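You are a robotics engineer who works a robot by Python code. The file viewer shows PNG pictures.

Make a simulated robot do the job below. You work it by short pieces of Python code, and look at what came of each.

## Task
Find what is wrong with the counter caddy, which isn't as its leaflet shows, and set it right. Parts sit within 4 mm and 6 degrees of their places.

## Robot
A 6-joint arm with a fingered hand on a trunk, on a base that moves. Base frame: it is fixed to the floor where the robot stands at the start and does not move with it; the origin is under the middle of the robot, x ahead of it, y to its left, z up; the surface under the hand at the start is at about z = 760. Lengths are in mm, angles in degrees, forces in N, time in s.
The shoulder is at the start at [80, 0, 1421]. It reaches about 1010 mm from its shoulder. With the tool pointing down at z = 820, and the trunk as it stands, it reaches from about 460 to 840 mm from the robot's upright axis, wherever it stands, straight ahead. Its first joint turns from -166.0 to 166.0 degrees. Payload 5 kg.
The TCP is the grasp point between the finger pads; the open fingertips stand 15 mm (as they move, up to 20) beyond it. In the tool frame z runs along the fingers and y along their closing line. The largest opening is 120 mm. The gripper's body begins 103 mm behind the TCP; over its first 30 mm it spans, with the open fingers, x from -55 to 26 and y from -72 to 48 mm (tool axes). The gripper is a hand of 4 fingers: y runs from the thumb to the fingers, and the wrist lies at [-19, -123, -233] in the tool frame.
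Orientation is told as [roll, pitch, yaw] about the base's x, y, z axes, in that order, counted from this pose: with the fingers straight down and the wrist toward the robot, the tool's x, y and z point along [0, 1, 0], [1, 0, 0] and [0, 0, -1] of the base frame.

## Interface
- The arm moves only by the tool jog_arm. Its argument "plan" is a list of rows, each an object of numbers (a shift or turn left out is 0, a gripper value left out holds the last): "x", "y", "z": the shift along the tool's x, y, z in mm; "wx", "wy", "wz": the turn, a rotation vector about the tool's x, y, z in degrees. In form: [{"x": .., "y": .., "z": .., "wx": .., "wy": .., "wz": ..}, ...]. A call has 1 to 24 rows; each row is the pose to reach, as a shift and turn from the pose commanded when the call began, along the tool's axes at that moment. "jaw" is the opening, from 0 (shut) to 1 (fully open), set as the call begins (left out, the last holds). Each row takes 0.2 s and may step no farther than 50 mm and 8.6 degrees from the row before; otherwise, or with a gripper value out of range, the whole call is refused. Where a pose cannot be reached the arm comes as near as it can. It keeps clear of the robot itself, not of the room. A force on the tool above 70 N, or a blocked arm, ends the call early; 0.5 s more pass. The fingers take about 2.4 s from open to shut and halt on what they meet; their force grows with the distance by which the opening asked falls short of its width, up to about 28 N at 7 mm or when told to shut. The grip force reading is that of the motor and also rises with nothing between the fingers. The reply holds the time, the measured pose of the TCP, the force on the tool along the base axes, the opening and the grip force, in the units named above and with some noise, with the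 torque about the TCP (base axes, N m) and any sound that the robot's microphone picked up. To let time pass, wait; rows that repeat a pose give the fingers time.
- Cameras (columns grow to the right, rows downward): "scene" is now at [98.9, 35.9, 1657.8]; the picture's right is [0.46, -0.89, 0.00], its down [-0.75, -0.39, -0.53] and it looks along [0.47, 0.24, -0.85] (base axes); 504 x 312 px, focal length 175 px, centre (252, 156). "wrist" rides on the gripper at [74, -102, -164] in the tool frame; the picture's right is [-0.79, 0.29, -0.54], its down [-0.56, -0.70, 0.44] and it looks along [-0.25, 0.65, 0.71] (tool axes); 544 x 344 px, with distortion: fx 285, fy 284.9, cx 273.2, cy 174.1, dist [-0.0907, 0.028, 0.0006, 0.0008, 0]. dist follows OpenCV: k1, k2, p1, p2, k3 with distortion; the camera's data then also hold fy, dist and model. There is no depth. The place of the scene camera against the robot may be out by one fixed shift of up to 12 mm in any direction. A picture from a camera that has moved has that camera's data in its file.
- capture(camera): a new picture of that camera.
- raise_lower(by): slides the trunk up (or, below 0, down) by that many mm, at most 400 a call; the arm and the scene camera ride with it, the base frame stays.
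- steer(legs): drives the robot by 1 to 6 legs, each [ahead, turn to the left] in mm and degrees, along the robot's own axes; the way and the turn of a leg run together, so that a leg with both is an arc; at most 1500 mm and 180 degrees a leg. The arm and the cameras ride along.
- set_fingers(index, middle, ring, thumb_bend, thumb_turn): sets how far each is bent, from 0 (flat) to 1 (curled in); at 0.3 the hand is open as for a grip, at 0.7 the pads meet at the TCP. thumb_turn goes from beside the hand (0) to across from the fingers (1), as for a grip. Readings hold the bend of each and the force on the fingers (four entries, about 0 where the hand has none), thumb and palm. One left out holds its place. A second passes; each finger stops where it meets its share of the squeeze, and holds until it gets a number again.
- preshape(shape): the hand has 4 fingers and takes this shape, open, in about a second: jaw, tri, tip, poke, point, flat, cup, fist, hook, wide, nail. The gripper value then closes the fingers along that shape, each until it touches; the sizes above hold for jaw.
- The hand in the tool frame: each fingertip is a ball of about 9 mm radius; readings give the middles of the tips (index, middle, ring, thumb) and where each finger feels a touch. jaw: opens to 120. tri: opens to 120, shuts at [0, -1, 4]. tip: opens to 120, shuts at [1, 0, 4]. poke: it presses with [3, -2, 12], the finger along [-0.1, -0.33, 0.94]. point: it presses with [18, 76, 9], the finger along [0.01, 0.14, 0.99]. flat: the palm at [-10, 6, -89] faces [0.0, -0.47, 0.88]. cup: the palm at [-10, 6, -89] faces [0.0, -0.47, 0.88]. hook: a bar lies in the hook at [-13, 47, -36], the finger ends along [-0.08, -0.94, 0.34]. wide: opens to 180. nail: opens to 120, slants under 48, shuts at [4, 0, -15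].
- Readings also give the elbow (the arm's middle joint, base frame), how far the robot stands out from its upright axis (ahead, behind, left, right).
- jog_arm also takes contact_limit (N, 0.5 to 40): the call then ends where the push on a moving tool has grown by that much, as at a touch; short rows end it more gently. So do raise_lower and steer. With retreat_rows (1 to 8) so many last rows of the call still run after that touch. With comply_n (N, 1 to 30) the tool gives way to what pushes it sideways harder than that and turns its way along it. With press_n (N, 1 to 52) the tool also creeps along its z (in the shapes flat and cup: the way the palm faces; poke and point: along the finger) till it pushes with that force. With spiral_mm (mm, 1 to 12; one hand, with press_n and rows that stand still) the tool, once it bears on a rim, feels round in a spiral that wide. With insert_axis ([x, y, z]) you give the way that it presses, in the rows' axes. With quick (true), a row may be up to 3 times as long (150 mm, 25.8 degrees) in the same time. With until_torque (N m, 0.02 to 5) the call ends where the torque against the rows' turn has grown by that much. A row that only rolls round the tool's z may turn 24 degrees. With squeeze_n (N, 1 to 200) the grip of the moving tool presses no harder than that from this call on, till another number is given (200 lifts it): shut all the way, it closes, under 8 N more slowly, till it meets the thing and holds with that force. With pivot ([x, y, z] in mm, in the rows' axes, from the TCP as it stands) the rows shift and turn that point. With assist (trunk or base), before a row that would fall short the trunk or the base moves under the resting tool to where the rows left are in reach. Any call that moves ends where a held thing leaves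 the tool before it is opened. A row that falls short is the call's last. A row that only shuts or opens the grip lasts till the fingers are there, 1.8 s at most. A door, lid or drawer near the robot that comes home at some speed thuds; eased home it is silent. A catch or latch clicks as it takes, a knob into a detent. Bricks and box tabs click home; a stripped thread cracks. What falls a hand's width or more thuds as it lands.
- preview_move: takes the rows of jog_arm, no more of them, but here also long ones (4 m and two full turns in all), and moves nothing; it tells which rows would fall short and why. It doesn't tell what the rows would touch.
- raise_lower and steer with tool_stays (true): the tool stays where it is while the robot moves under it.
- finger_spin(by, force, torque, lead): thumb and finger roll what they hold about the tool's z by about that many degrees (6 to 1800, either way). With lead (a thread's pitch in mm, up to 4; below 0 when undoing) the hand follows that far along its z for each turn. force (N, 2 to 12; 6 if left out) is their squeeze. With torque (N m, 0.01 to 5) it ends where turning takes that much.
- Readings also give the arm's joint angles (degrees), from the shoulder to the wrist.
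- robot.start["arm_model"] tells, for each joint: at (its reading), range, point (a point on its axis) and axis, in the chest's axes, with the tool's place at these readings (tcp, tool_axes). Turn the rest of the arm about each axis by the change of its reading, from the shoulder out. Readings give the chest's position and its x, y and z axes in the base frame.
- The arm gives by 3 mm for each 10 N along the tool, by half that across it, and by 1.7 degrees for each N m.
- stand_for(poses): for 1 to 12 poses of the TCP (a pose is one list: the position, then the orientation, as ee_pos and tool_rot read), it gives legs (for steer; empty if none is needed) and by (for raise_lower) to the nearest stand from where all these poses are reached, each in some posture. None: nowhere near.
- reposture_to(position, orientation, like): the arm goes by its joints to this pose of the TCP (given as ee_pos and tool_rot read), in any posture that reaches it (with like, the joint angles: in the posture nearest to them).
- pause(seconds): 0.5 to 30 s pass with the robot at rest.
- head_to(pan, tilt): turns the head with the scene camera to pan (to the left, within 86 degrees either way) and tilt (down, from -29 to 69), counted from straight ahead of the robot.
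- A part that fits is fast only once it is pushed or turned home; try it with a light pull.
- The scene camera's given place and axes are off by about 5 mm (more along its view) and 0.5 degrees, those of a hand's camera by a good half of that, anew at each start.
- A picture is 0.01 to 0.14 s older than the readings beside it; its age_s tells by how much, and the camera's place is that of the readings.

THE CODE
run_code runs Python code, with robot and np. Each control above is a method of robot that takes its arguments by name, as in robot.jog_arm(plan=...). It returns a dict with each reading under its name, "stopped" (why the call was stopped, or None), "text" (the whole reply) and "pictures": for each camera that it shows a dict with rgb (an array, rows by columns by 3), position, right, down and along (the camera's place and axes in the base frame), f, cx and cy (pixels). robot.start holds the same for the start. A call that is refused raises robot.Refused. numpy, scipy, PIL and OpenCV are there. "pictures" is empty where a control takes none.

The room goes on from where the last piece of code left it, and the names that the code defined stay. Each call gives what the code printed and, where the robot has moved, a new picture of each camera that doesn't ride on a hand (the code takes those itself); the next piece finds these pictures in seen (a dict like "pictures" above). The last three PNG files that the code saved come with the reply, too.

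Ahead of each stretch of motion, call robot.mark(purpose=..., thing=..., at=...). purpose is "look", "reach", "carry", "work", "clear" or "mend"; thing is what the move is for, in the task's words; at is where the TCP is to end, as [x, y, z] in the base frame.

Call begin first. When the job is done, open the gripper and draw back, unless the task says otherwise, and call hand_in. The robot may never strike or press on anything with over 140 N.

Request:
begin()

```text
The code runs in /workdir/runs/start0.
time: 0.0
ee_pos: [393.3, 596.2, 1019.8]
tool_rot: [0.0, 0.0, -0.1]
wrist_force: [-0.5, 0.3, 1.2]
moment: [0.04, 0.0, 0.03]
opening: 119.4
grasp_force: 0.0
shape: jaw
bend: [0.3, 0.3, 0.3, 0.3, 0.97]
finger forces: [0.0, 0.0, 0.0, 0.0, 0.1, 0.0]
fingertips: [[8.5, 68.1, 4.2], [-13.4, 69.3, 5.2], [-35.9, 69.4, -0.5], [0.1, -69.4, 1.6]]
joint angles: [-71.6, 39.3, 0.0, 78.1, -35.6, -101.5, 59.3]
elbow: [171.9, 272.8, 1131.9]
trunk travel left (down, up): [-700.0, 140.0]
robot x, y, heading: [2.1, -5.7, 0.1]
stands out: [486.0, 296.0, 687.0, 338.0]
chest position: [-0.4, 0.9, 1420.8]
chest axes: [[1.0, 0.0, -0.0001], [0.0, 1.0, -0.0002], [0.0001, 0.0002, 1.0]]
head pan, tilt: [27.3, 57.8]
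at 0 s; pictures: scene
```

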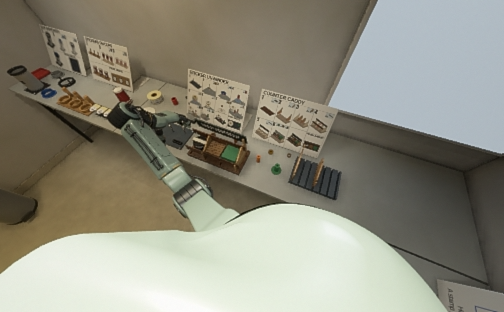

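```python
from PIL import Image
import cv2, json
print(robot.start.keys())
print({k:v for k,v in robot.start.items() if k not in('pictures','text')})
def save(p,name,s=3,crop=None):
    im=p['rgb']
    if crop: im=im[crop[1]:crop[3],crop[0]:crop[2]]
    im=cv2.resize(np.ascontiguousarray(im),None,fx=s,fy=s,interpolation=cv2.INTER_CUBIC)
    Image.fromarray(im).save(name)
s=robot.capture(camera='scene')['pictures']['scene']
w=robot.capture(camera='wrist')['pictures']['wrist']
print({k:v for k,v in s.items() if k!='rgb'})
print({k:v for k,v in w.items() if k!='rgb'})
save(s,'a.png',3); save(s,'b.png',7,(170,60,360,210)); save(w,'c.png',3)
```

```text
dict_keys(['stopped', 'text', 'time', 'ee_pos', 'tool_rot', 'wrist_force', 'moment', 'opening', 'grasp_force', 'shape', 'bend', 'finger forces', 'fingertips', 'joint angles', 'elbow', 'trunk travel left (down, up)', 'robot x, y, heading', 'stands out', 'chest position', 'chest axes', 'head pan, tilt', 'pictures', 'arm_model'])
{'stopped': None, 'time': 0.0, 'ee_pos': [393.3, 596.2, 1019.8], 'tool_rot': [0.0, 0.0, -0.1], 'wrist_force': [-0.5, 0.3, 1.2], 'moment': [0.04, 0.0, 0.03], 'opening': 119.4, 'grasp_force': 0.0, 'shape': 'jaw', 'bend': [0.3, 0.3, 0.3, 0.3, 0.97], 'finger forces': [0.0, 0.0, 0.0, 0.0, 0.1, 0.0], 'fingertips': [[8.5, 68.1, 4.2], [-13.4, 69.3, 5.2], [-35.9, 69.4, -0.5], [0.1, -69.4, 1.6]], 'joint angles': [-71.6, 39.3, 0.0, 78.1, -35.6, -101.5, 59.3], 'elbow': [171.9, 272.8, 1131.9], 'trunk travel left (down, up)': [-700.0, 140.0], 'robot x, y, heading': [2.1, -5.7, 0.1], 'stands out': [486.0, 296.0, 687.0, 338.0], 'chest position': [-0.4, 0.9, 1420.8], 'chest axes': [[1.0, 0.0, -0.0001], [0.0, 1.0, -0.0002], [0.0001, 0.0002, 1.0]], 'head pan, tilt': [27.3, 57.8], 'arm_model': {'at': [-71.63, 39.31, 0.0, 78.07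, -35.62, -101.47, 59.32], 'range': [[-164.0, 164.0], [-66.0, 124.0], [0.0, 0.0], [2.0, 147.0], [-164.0, 164.0], [-115.0, 115.0], [-172.0, 172.0]], 'point': [[79.9, -0.3, 105.1], [79.9, -0.3, 0.1], [104.3, 73.2, -94.4], [170.6, 273.0, -290.3], [206.7, 381.5, -274.7], [271.3, 576.3, -168.4], [313.5, 576.3, -224.3]], 'axis': [[0.0001, 0.0002, -1.0], [0.9491, -0.3151, 0.0], [0.0, 0.0, 0.0], [0.9491, -0.3151, 0.0], [0.2798, 0.8427, 0.46], [0.6871, -0.5104, 0.5171], [0.6015, 0.0003, -0.7989]], 'slides': [False, False, False, False, False, False, False], 'tcp': [394.2, 595.8, -401.4], 'tool_axes': [[0.0, 1.0, 0.0004], [1.0, 0.0, -0.0004], [-0.0004, 0.0004, -1.0]]}}
{'position': array([  98.9,   35.9, 1657.8]), 'right': array([ 4.589e-01, -8.885e-01,  2.000e-04]), 'down': array([-0.7517, -0.3884, -0.5331]), 'along': array([ 0.4737,  0.2445, -0.8461]), 'f': 175.2, 'cx': 252.0, 'cy': 156.0, 'age_s': 0.045}
{'position': array([ 292.6,  669.3, 1183. ]), 'right': array([ 0.2859, -0.7895,  0.5431]), 'down': array([-0.7016, -0.5585, -0.4425]), 'along': array([ 0.6526, -0.2545, -0.7137]), 'f': 285.0, 'cx': 273.2, 'cy': 174.1, 'fy': 284.9, 'dist': array([-0.0907,  0.028 ,  0.0006,  0.0008,  0.    ]), 'model': 'radial', 'age_s': 0.039}
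at 0 s; pictures: a.png, b.png, c.png
```

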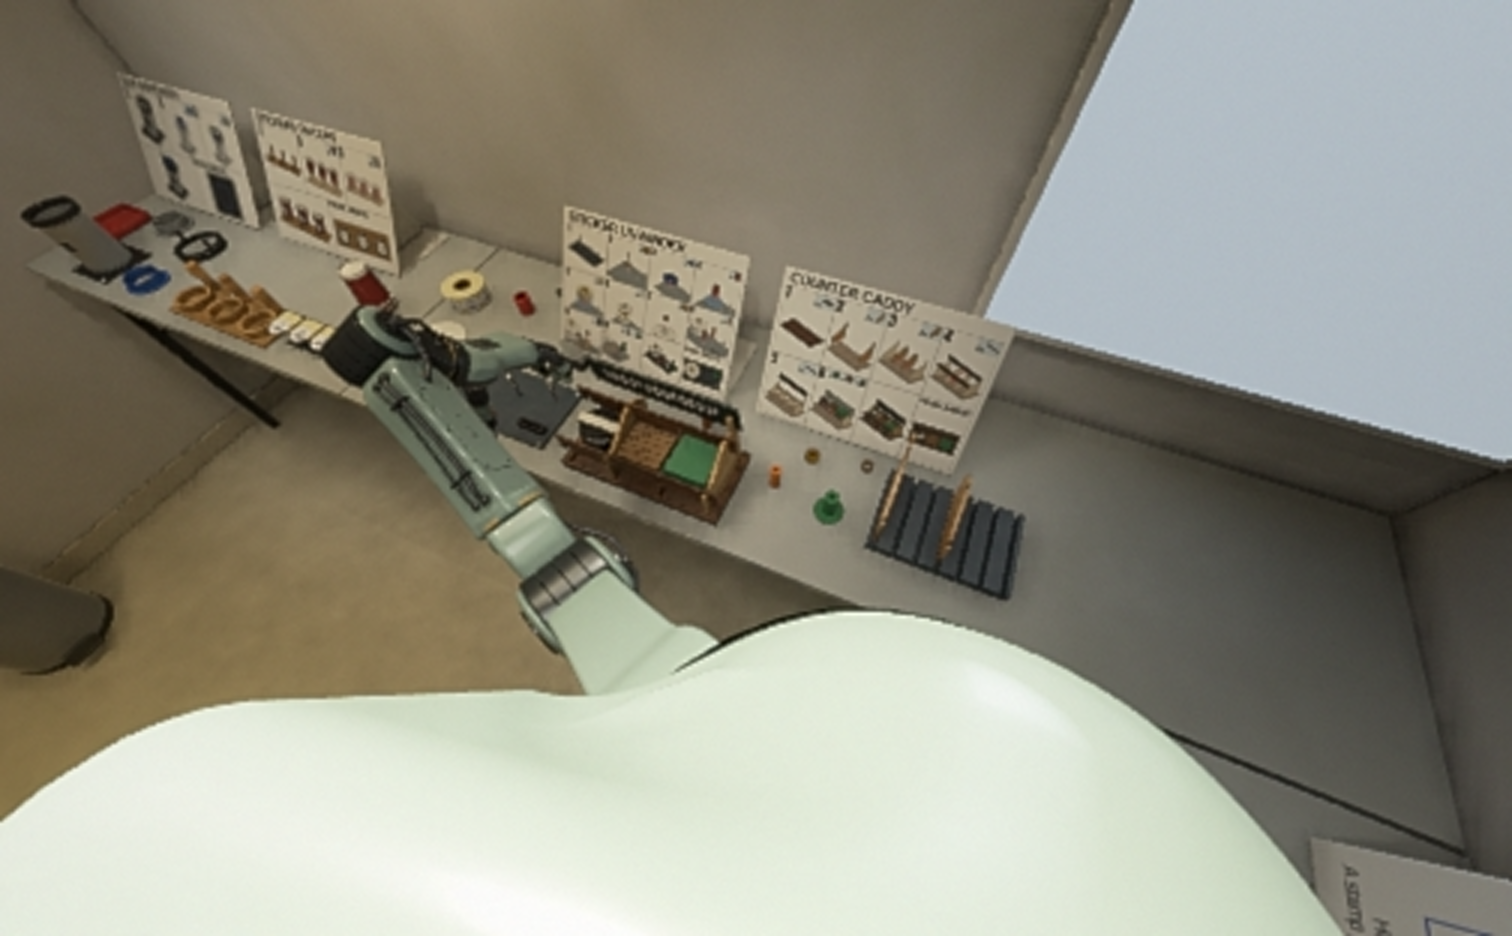

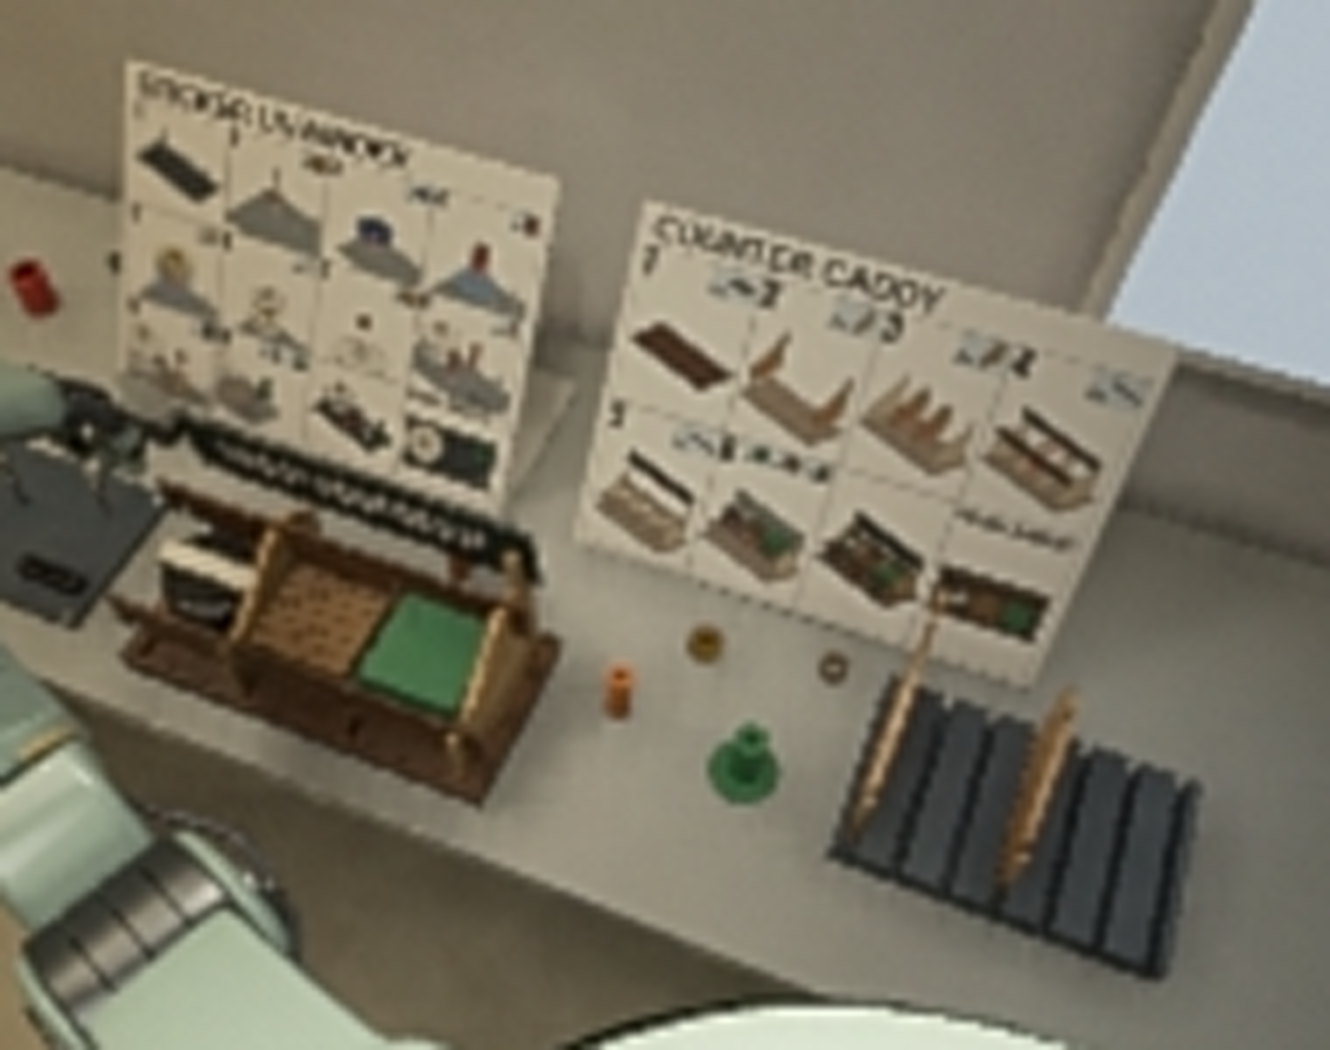

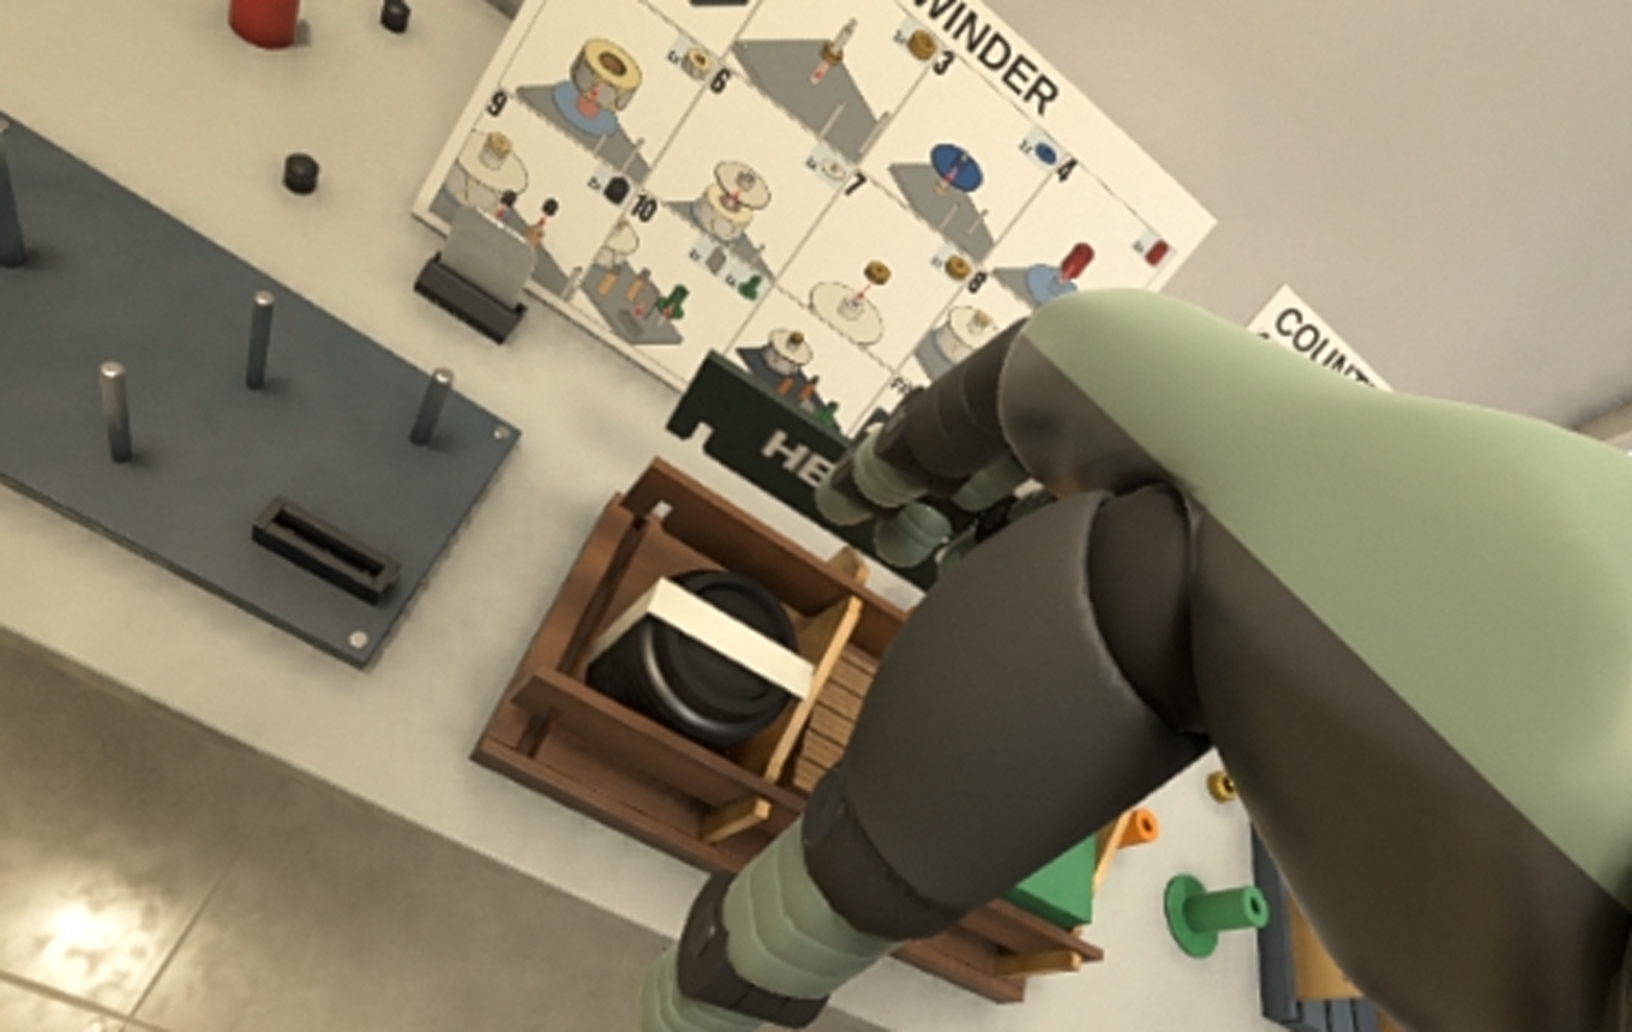

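```python
from scipy.spatial.transform import Rotation as Rot
R0=np.array([[0,1,0],[1,0,0],[0,0,-1]],float).T
def Rof(rpy): return Rot.from_euler('xyz',rpy,degrees=True).as_matrix()@R0
def rpyof(R): return Rot.from_matrix(R@R0.T).as_euler('xyz',degrees=True)
def ray(p,u,v):
    if 'dist' in p:
        K=np.array([[p['f'],0,p['cx']],[0,p['fy'],p['cy']],[0,0,1]])
        x,y=cv2.undistortPoints(np.array([[[u,v]]],float),K,np.array(p['dist']))[0,0]
    else: x,y=(u-p['cx'])/p['f'],(v-p['cy'])/p['f']
    d=np.array(p['along'])+x*np.array(p['right'])+y*np.array(p['down'])
    return np.array(p['position']),d/np.linalg.norm(d)
def onz(p,u,v,z):
    o,d=ray(p,u,v); return o+d*(z-o[2])/d[2]
def proj(p,P):
    P=np.atleast_2d(np.array(P,float))-p['position']
    c=np.stack([P@p['right'],P@p['down'],P@p['along']],1)
    x,y=c[:,0]/c[:,2],c[:,1]/c[:,2]
    if 'dist' in p:
        k1,k2,p1,p2,k3=p['dist']; r2=x*x+y*y; g=1+k1*r2+k2*r2**2
        x,y=x*g+2*p1*x*y+p2*(r2+2*x*x), y*g+p1*(r2+2*y*y)+2*p2*x*y
    return np.stack([p['cx']+p['f']*x,p['cy']+p.get('fy',p['f'])*y],1)
def tri(obs):
    A=np.zeros((3,3));b=np.zeros(3)
    rs=[ray(*o) for o in obs]
    for o,d in rs:
        M=np.eye(3)-np.outer(d,d);A+=M;b+=M@o
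    P=np.linalg.solve(A,b)
    return P,[np.linalg.norm(np.cross(P-o,d)) for o,d in rs]
np.set_printoptions(precision=1,suppress=True)
s0,w0=s,w
def sb(x,y): return (170+(x+.5)/7-.5,60+(y+.5)/7-.5)
for n,xy in dict(cadFL=(123,660),cadFR=(483,803),cadBR=(562,640),leafBL=(575,540),leafBR=(1033,688),rackFL=(830,855),rackFR=(1163,978),rackBR=(1200,790),green=(743,770),p1f=(855,835),p2f=(1003,890)).items():
    print(n,onz(s0,*sb(*xy),760))
print(onz(w0,472/3,757/3,760),onz(w0,1023/3,1000/3,760),onz(w0,1190/3,915/3,760))
print('table edge',onz(s0,30/3,265/3,760),onz(s0,820/3,605/3,760),onz(w0,0,625/3,760),onz(w0,660/3,935/3,760))
print(tri([(s0,*sb(645,203)),(w0,1285/3,287/3)]))
print(tri([(s0,*sb(183,418)),(w0,712/3,352/3)]))
```

```text
cadFL [433.6 654.1 760. ]
cadFR [457.4 306.8 760. ]
cadBR [627.9 323.8 760. ]
leafBL [732.5 365.1 760. ]
leafBR [769.7 -59.  760. ]
rackFL [543.8  40.  760. ]
rackFR [ 564.7 -217.5  760. ]
rackBR [ 736.5 -207.9  760. ]
green [582.1 131.2 760. ]
p1f [569.2  28.5 760. ]
p2f [578.  -90.5 760. ]
[426.6 636.3 760. ] [453.8 279.7 760. ] [570.7 127.1 760. ]
table edge [ 281.3 2309.2  760. ] [403.   67.9 760. ] [378.2 823.9 760. ] [395.2 514.4 760. ]
(array([ 864.3,  369.1, 1028.7]), [np.float64(6.036869344541952), np.float64(6.0368693445416595)])
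(array([586.9, 653.2, 914.9]), [np.float64(1.2482514218015162), np.float64(1.2482514218016145)])
at 0 s; pictures: none, as the robot has not moved
```

```python
from scipy.spatial.transform import Slerp
ST={'r':robot.start}
def cur():
    r=ST['r']; return np.array(r['ee_pos'],float),Rof(r['tool_rot'])
def rows_for(wps,step=40,astep=7.0,start=None):
    p0,Rc=start if start is not None else cur()
    rows=[];pp,Rp=p0,Rc
    for wp in wps:
        P=np.array(wp[0],float); R=wp[1] if wp[1] is not None else Rp
        if np.shape(R)==(3,): R=Rof(R)
        st=wp[2] if len(wp)>2 else step
        ang=np.degrees(Rot.from_matrix(Rp.T@R).magnitude())
        n=max(1,int(np.ceil(np.linalg.norm(P-pp)/st-1e-6)),int(np.ceil(ang/astep-1e-6)))
        sl=Slerp([0,1],Rot.from_matrix([Rp,R]))
        for i in range(1,n+1):
            t=i/n; q=pp+(P-pp)*t; Rq=sl(t).as_matrix()
            d=Rc.T@(q-p0); wv=np.degrees(Rot.from_matrix(Rc.T@Rq).as_rotvec())
            rows.append(dict(x=float(d[0]),y=float(d[1]),z=float(d[2]),wx=float(wv[0]),wy=float(wv[1]),wz=float(wv[2])))
        pp,Rp=P,R
    return rows
def show(r,keys=('time','ee_pos','tool_rot','wrist_force','moment','opening','grasp_force','finger forces','joint angles')):
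    print('stopped:',r['stopped'],'|',' '.join(f"{k}={r.get(k)}" for k in keys))
    for l in r['text'].split('\n'):
        if any(k in l.lower() for k in('sound','short','click','thud','heard','mic')): print('  >>',l)
def go(wps,step=40,astep=7.0,**kw):
    rows=rows_for(wps,step,astep)
    r=robot.jog_arm(plan=rows,**kw); ST['r']=r; show(r); return r
def prev(wps,step=40,astep=7.0,start=None):
    r=robot.preview_move(plan=rows_for(wps,step,astep,start)); print(r['text']); return r
# hand-camera model from the first picture
pS,RS=cur()
camT=RS.T@(w0['position']-pS); camR=RS.T@np.stack([w0['right'],w0['down'],w0['along']],1)
print(camT,np.round(camR,3).tolist())
def vcam(P,R):
    if np.shape(R)==(3,): R=Rof(R)
    c=dict(w0); M=R@camR
    c.update(position=np.array(P)+R@camT,right=M[:,0],down=M[:,1],along=M[:,2]); return c
leaf=[(850,375,1030),(885,-48,1030),(770,-59,760),(732,365,760)]
for P,R in [((430,290,1030),(0,0,0)),((600,60,1030),(0,-25,0)),((620,20,1030),(0,-25,0)),((620,60,1020),(0,-30,-10)),((620,60,1020),(0,-30,-25))]:
    c=vcam(P,R); print(P,R,c['position'],proj(c,leaf).tolist())
prev([((430,290,1030),(0,0,0)),((620,40,1020),(0,-30,-10))])
```

```text
[  72.9 -100.8 -163.2] [[-0.789, -0.56, -0.253], [0.287, -0.701, 0.653], [-0.543, 0.442, 0.714]]
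(430, 290, 1030) (0, 0, 0) [ 329.2  362.9 1193.2] [[304.4857881417302, -7.2164036750039315], [459.34836329657924, 133.15114380266797], [363.0621440501775, 221.7712423578907], [213.2156905530718, 128.72546372423142]]
(600, 60, 1030) (0, -25, 0) [ 439.6  132.9 1135.3] [[85.41288654441175, -15.966987257588357], [327.2641537679909, 159.50151288048698], [233.49764907029706, 302.0651062483696], [-38.90269071282489, 174.93450399170422]]
(620, 20, 1030) (0, -25, 0) [ 459.6   92.9 1135.3] [[44.20176226605096, -41.74359127448261], [310.5343459302622, 150.1864867290187], [211.42729488771982, 301.40025742963275], [-94.21650422622798, 163.7683481669585]]
(620, 60, 1020) (0, -30, -10) [ 466.3  161.1 1110.9] [[1.6814760068447754, -49.18874882622302], [300.53606352330644, 150.5509147314445], [215.90533083349584, 308.3088456049781], [-185.41850227707567, 209.94344419963545]]
(620, 60, 1020) (0, -30, -25) [ 497.7  197.5 1110.9] [[-311.3315961048698, -231.80860117136106], [264.751983675904, 122.62218259402255], [193.74317805931173, 287.1805020001729], [-782.8515403348376, 333.63569442142796]]
every row is in reach
fingertips at the last pose, as now bent (base frame): [[683.0, 38.0, 1050.0], [681.0, 16.0, 1049.0], [675.0, -6.0, 1054.0], [564.0, 50.0, 983.0]]
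at 0 s; pictures: scene
```

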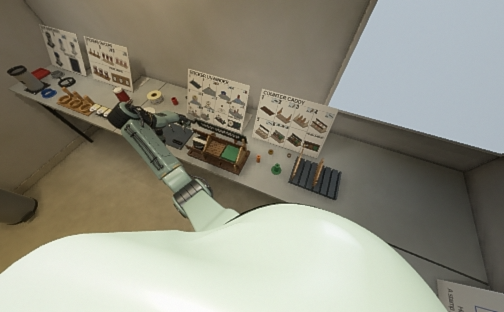

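```python
robot.mark(purpose='look',thing='counter caddy and its leaflet',at=[480,290,1030])
go([((480,290,1030),(0,-4,0))])
w1=robot.capture(camera='wrist')['pictures']['wrist']; s1=robot.capture(camera='scene')['pictures']['scene']
save(w1,'a.png',3); save(s1,'b.png',7,(170,60,360,210))
```

```text
stopped: None | time=2.1 ee_pos=[482.4, 290.3, 1029.2] tool_rot=[0.2, -3.9, 0.2] wrist_force=[0.0, 0.4, -0.2] moment=[0.02, 0.0, -0.01] opening=119.8 grasp_force=0.1 finger forces=[0.1, 0.1, 0.0, 0.0, 0.0, 0.0] joint angles=[-45.5, 11.5, 0.0, 126.0, -28.5, -104.1, 29.9]
at 2 s; pictures: scene, a.png, b.png
```

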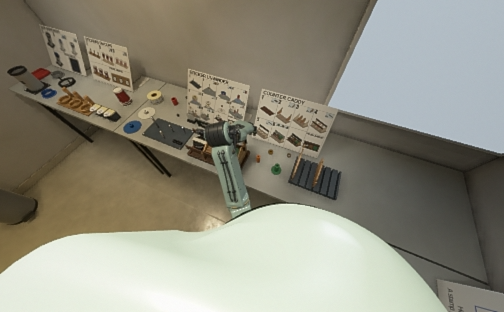

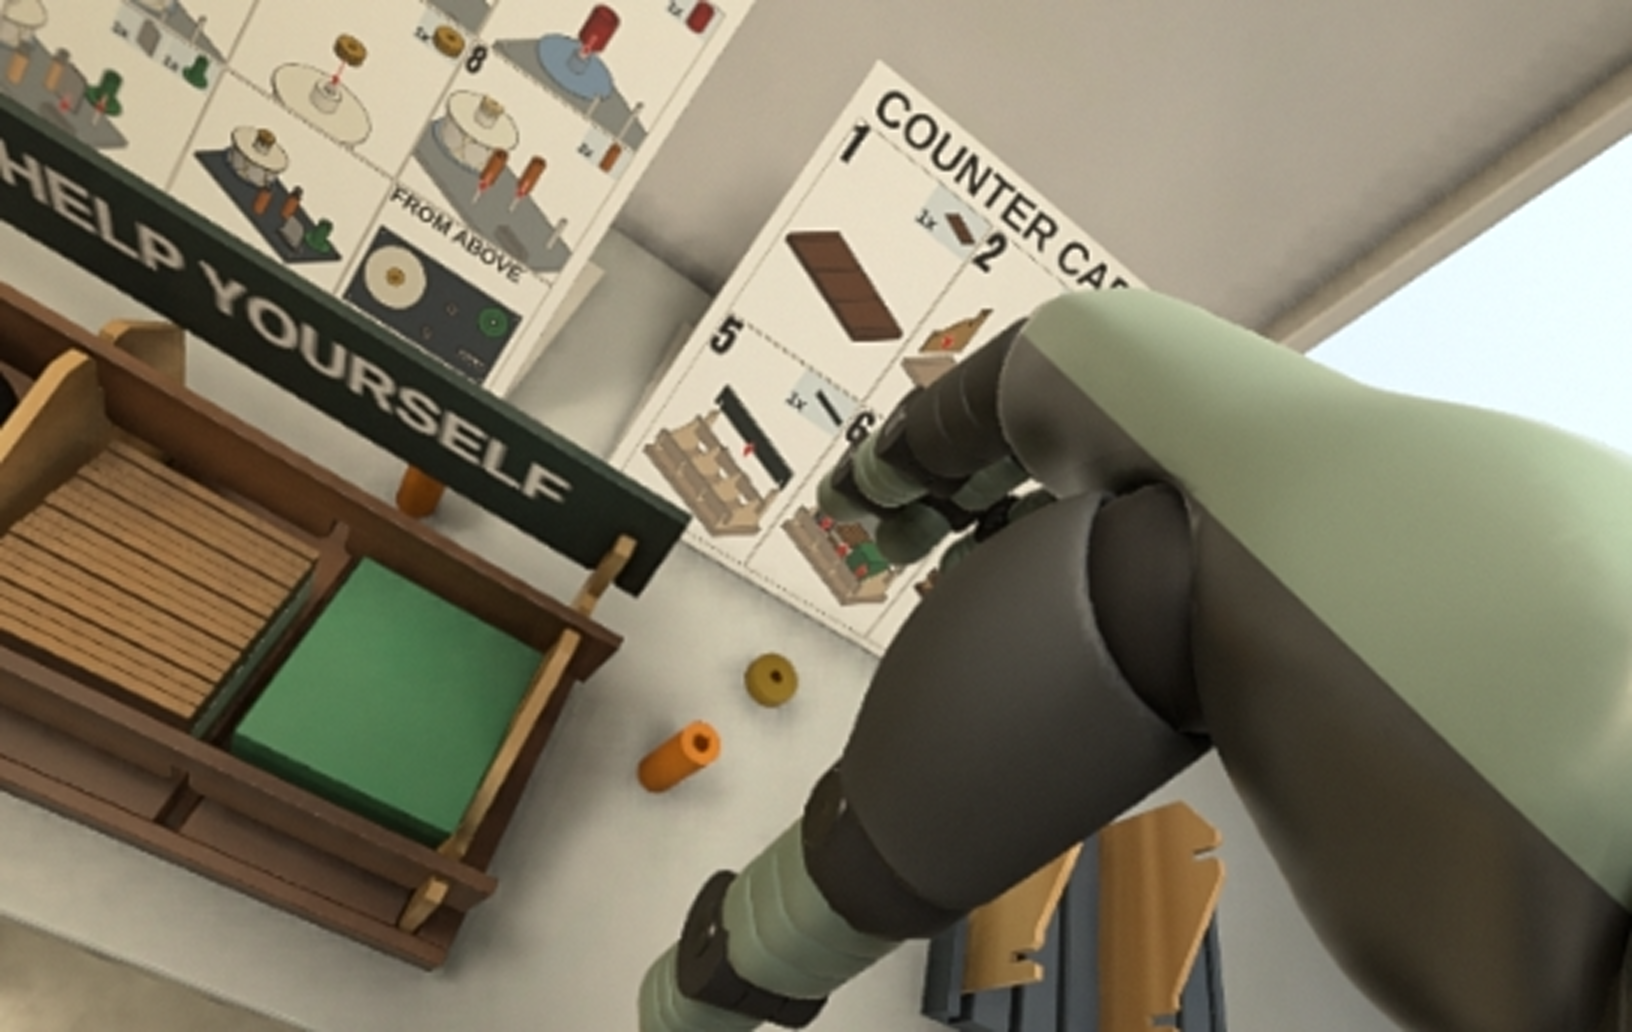

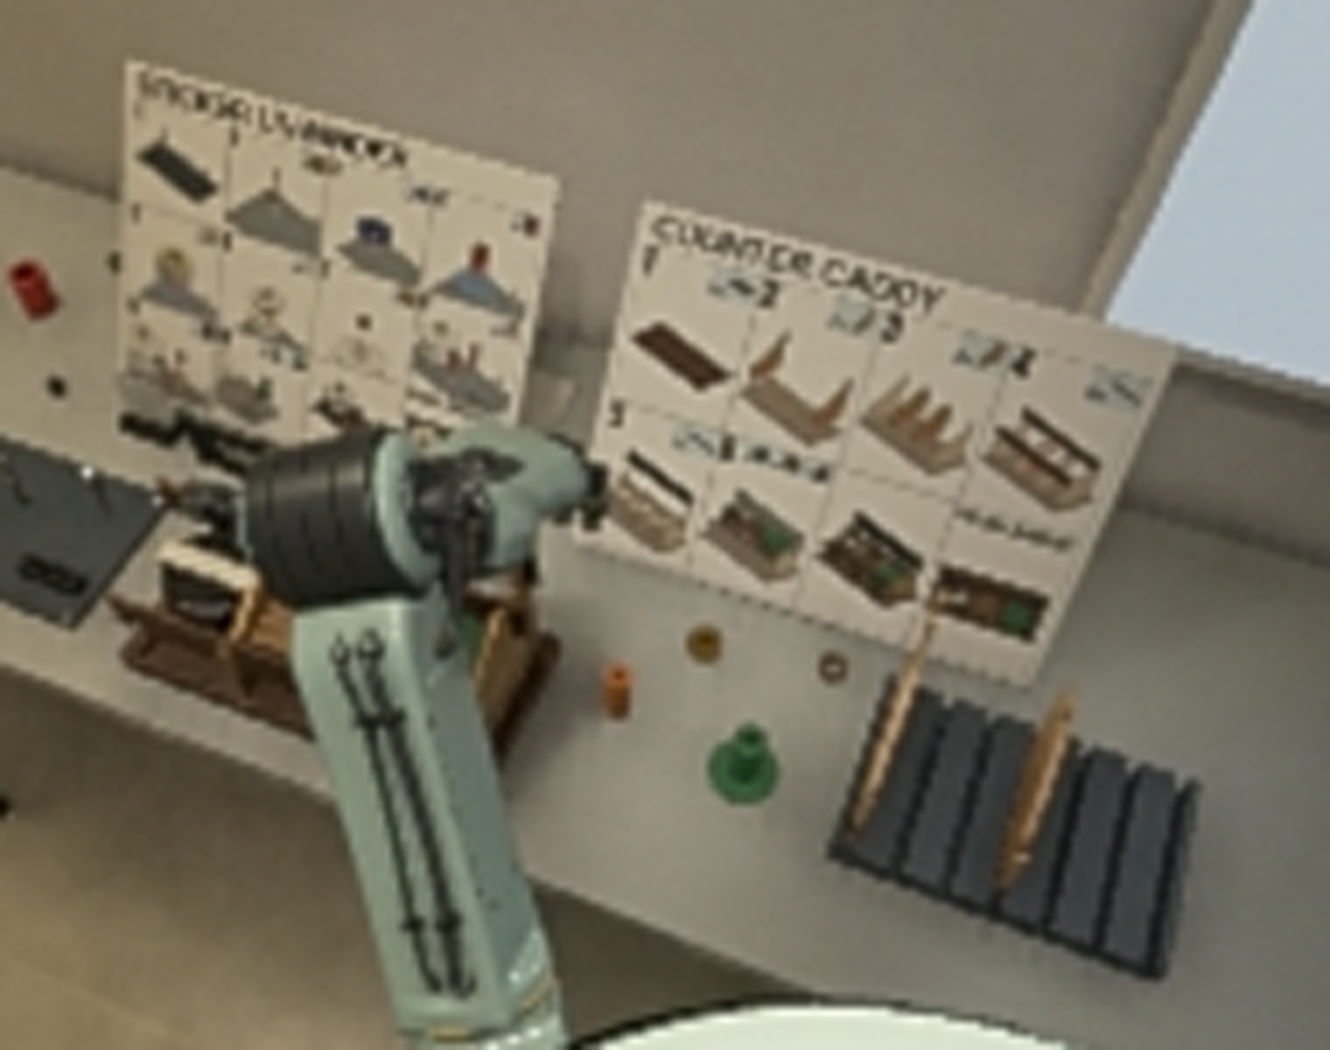

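```python
robot.mark(purpose='look',thing='leaflet of the counter caddy',at=[620,30,1020])
go([((620,30,1020),(0,-28,6))])
w2=robot.capture(camera='wrist')['pictures']['wrist']; s2=robot.capture(camera='scene')['pictures']['scene']
save(w2,'a.png',3); save(s2,'b.png',8,(140,90,270,190))
```

```text
stopped: None | time=4.3 ee_pos=[618.8, 27.1, 1020.9] tool_rot=[-0.2, -28.1, 5.8] wrist_force=[0.1, -0.4, -0.2] moment=[0.0, -0.01, 0.04] opening=119.8 grasp_force=0.0 finger forces=[0.0, 0.0, 0.0, 0.0, 0.0, 0.0] joint angles=[2.5, -2.6, 0.0, 126.2, 8.7, -59.0, -8.1]
at 4 s; pictures: scene, a.png, b.png
```

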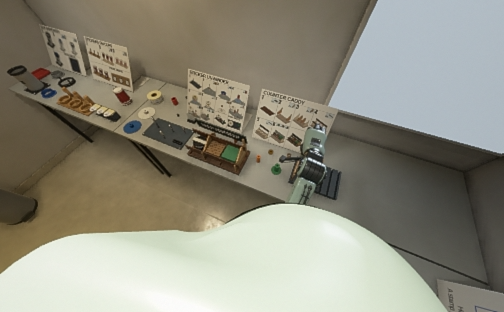

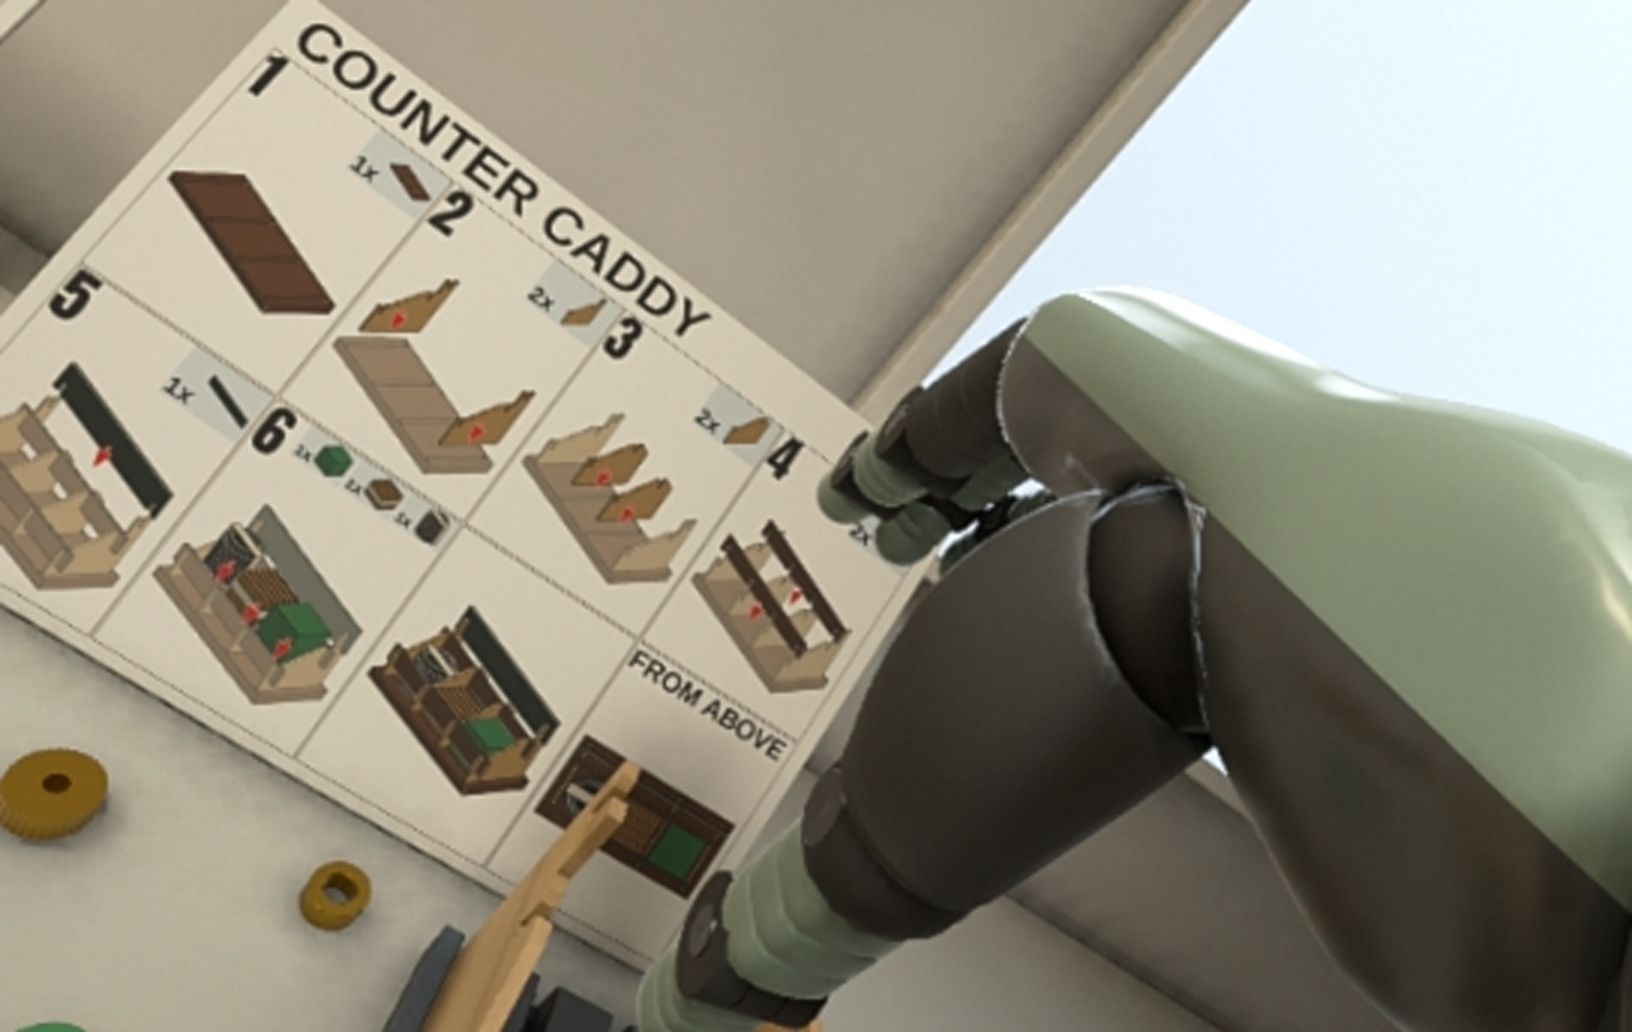

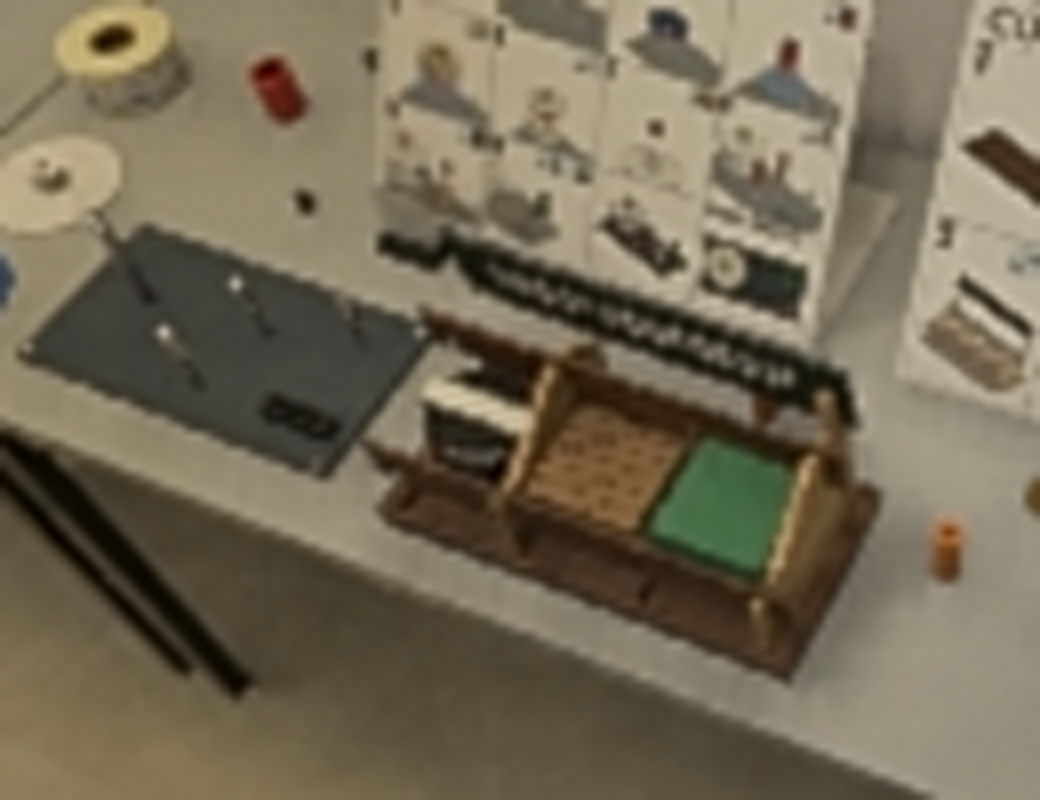

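```python
def avg(cam='wrist',n=6):
    ps=[robot.capture(camera=cam)['pictures'][cam] for _ in range(n)]
    p=dict(ps[-1]); p['rgb']=np.mean([q['rgb'].astype(float) for q in ps],0).round().astype(np.uint8)
    for k in('position','right','down','along'): p[k]=np.mean([q[k] for q in ps],0)
    return p
w2=avg()
def rect(p,O,ex,ey,W,H,sc,gain=1.0,gamma=1.0):
    xs,ys=np.meshgrid(np.arange(int(W*sc))/sc,np.arange(int(H*sc))/sc)
    P=np.array(O,float)+xs[...,None]*np.array(ex,float)+ys[...,None]*np.array(ey,float)
    uv=proj(p,P.reshape(-1,3)).reshape(*xs.shape,2).astype(np.float32)
    im=cv2.remap(p['rgb'],uv[...,0],uv[...,1],cv2.INTER_CUBIC)
    return np.clip(255*(im/255.)**gamma*gain,0,255).astype(np.uint8)
def u3(x,y,s=3): return ((x+.5)/s-.5,(y+.5)/s-.5)
A=tri([(w1,*u3(862,122)),(w2,*u3(276,50))]);print(A)
B=tri([(w1,*u3(740,318)),(w2,*u3(85,267))]);print(B)
C=tri([(w1,*u3(750,565)),(w2,*u3(93,633))]);print(C)
D=tri([(w1,*u3(985,228)),(w2,*u3(452,187))]);print(D)
ey=B[0]-A[0];ey/=np.linalg.norm(ey); ex=D[0]-A[0]; ex-=ey*(ex@ey); ex/=np.linalg.norm(ex)
im=rect(w2,A[0]-10*ex-10*ey,ex,ey,440,290,4,gamma=.8)
Image.fromarray(im).save('a.png')
Image.fromarray(rect(w2,A[0]+200*ex+120*ey,ex,ey,230,160,7,gamma=.6)).save('b.png')
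```

```text
(array([850.6, 353.7, 997.3]), [np.float64(1.6966903239114406), np.float64(1.6966903239115922)])
(array([782.3, 344.4, 888.7]), [np.float64(0.9349412916878047), np.float64(0.93494129168787)])
(array([729.1, 246.9, 775.9]), [np.float64(1.4080245002739562), np.float64(1.408024500274289)])
(array([864.6, 258.8, 991.8]), [np.float64(2.499577584016513), np.float64(2.4995775840163725)])
at 4 s; pictures: a.png, b.png
```

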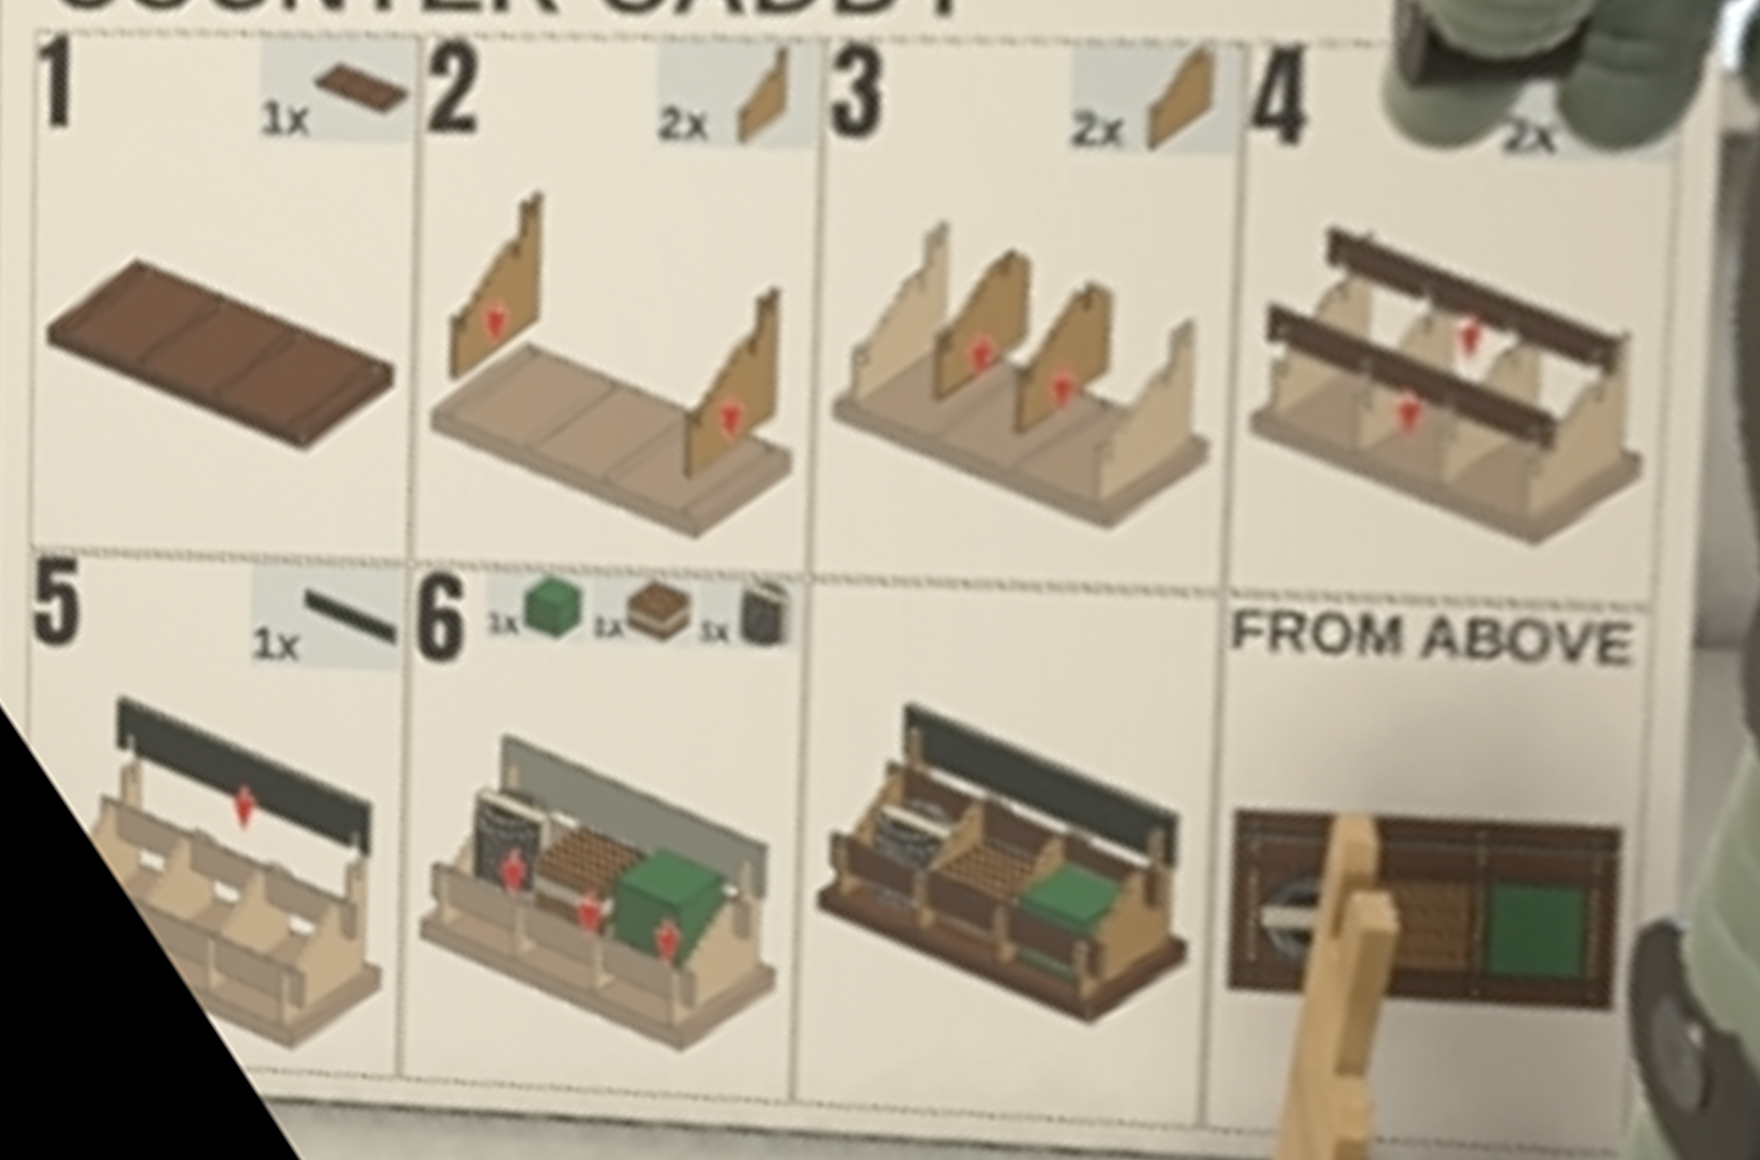

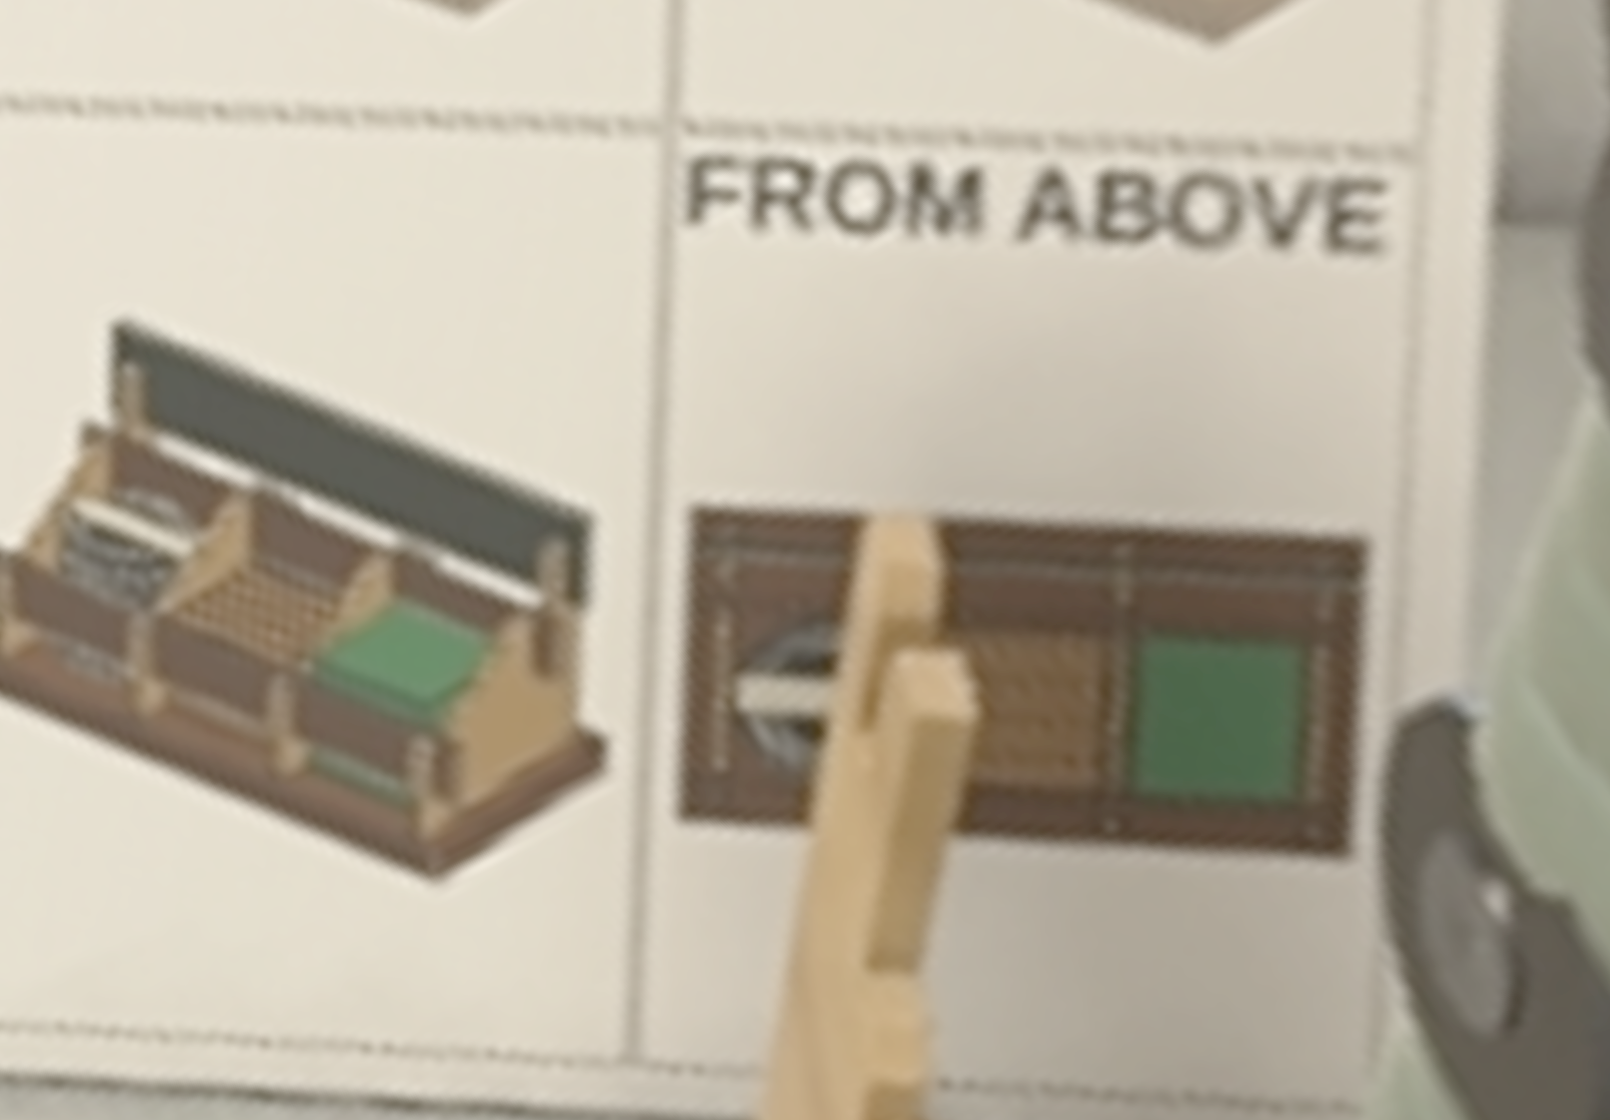

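```python
def crop(p,box,s,name,gamma=.7,pts=None):
    im=p['rgb'][box[1]:box[3],box[0]:box[2]]
    im=cv2.resize(np.ascontiguousarray(im),None,fx=s,fy=s,interpolation=cv2.INTER_CUBIC)
    im=(255*(im/255.)**gamma).astype(np.uint8).copy()
    for u in range((box[0]+9)//10*10,box[2],10):
        x=int((u-box[0]+.5)*s); cv2.line(im,(x,0),(x,8),(255,0,0),1)
        if u%20==0: cv2.putText(im,str(u),(x-12,22),0,.45,(255,0,0),1)
    for v in range((box[1]+9)//10*10,box[3],10):
        y=int((v-box[1]+.5)*s); cv2.line(im,(0,y),(8,y),(255,0,0),1)
        if v%20==0: cv2.putText(im,str(v),(10,y+5),0,.45,(255,0,0),1)
    if pts is not None:
        for pl,col in pts:
            q=((proj(p,pl)-np.array(box[:2])+.5)*s-.5)
            cv2.polylines(im,[(q*16).astype(np.int32)],False,col,1,cv2.LINE_AA,4)
    Image.fromarray(im).save(name)
crop(w0,(145,105,385,344),6,'a.png')
crop(w1,(0,20,240,335),5,'b.png')
crop(w1,(290,250,430,344),9,'c.png')
```

```text
at 4 s; pictures: a.png, b.png, c.png
```

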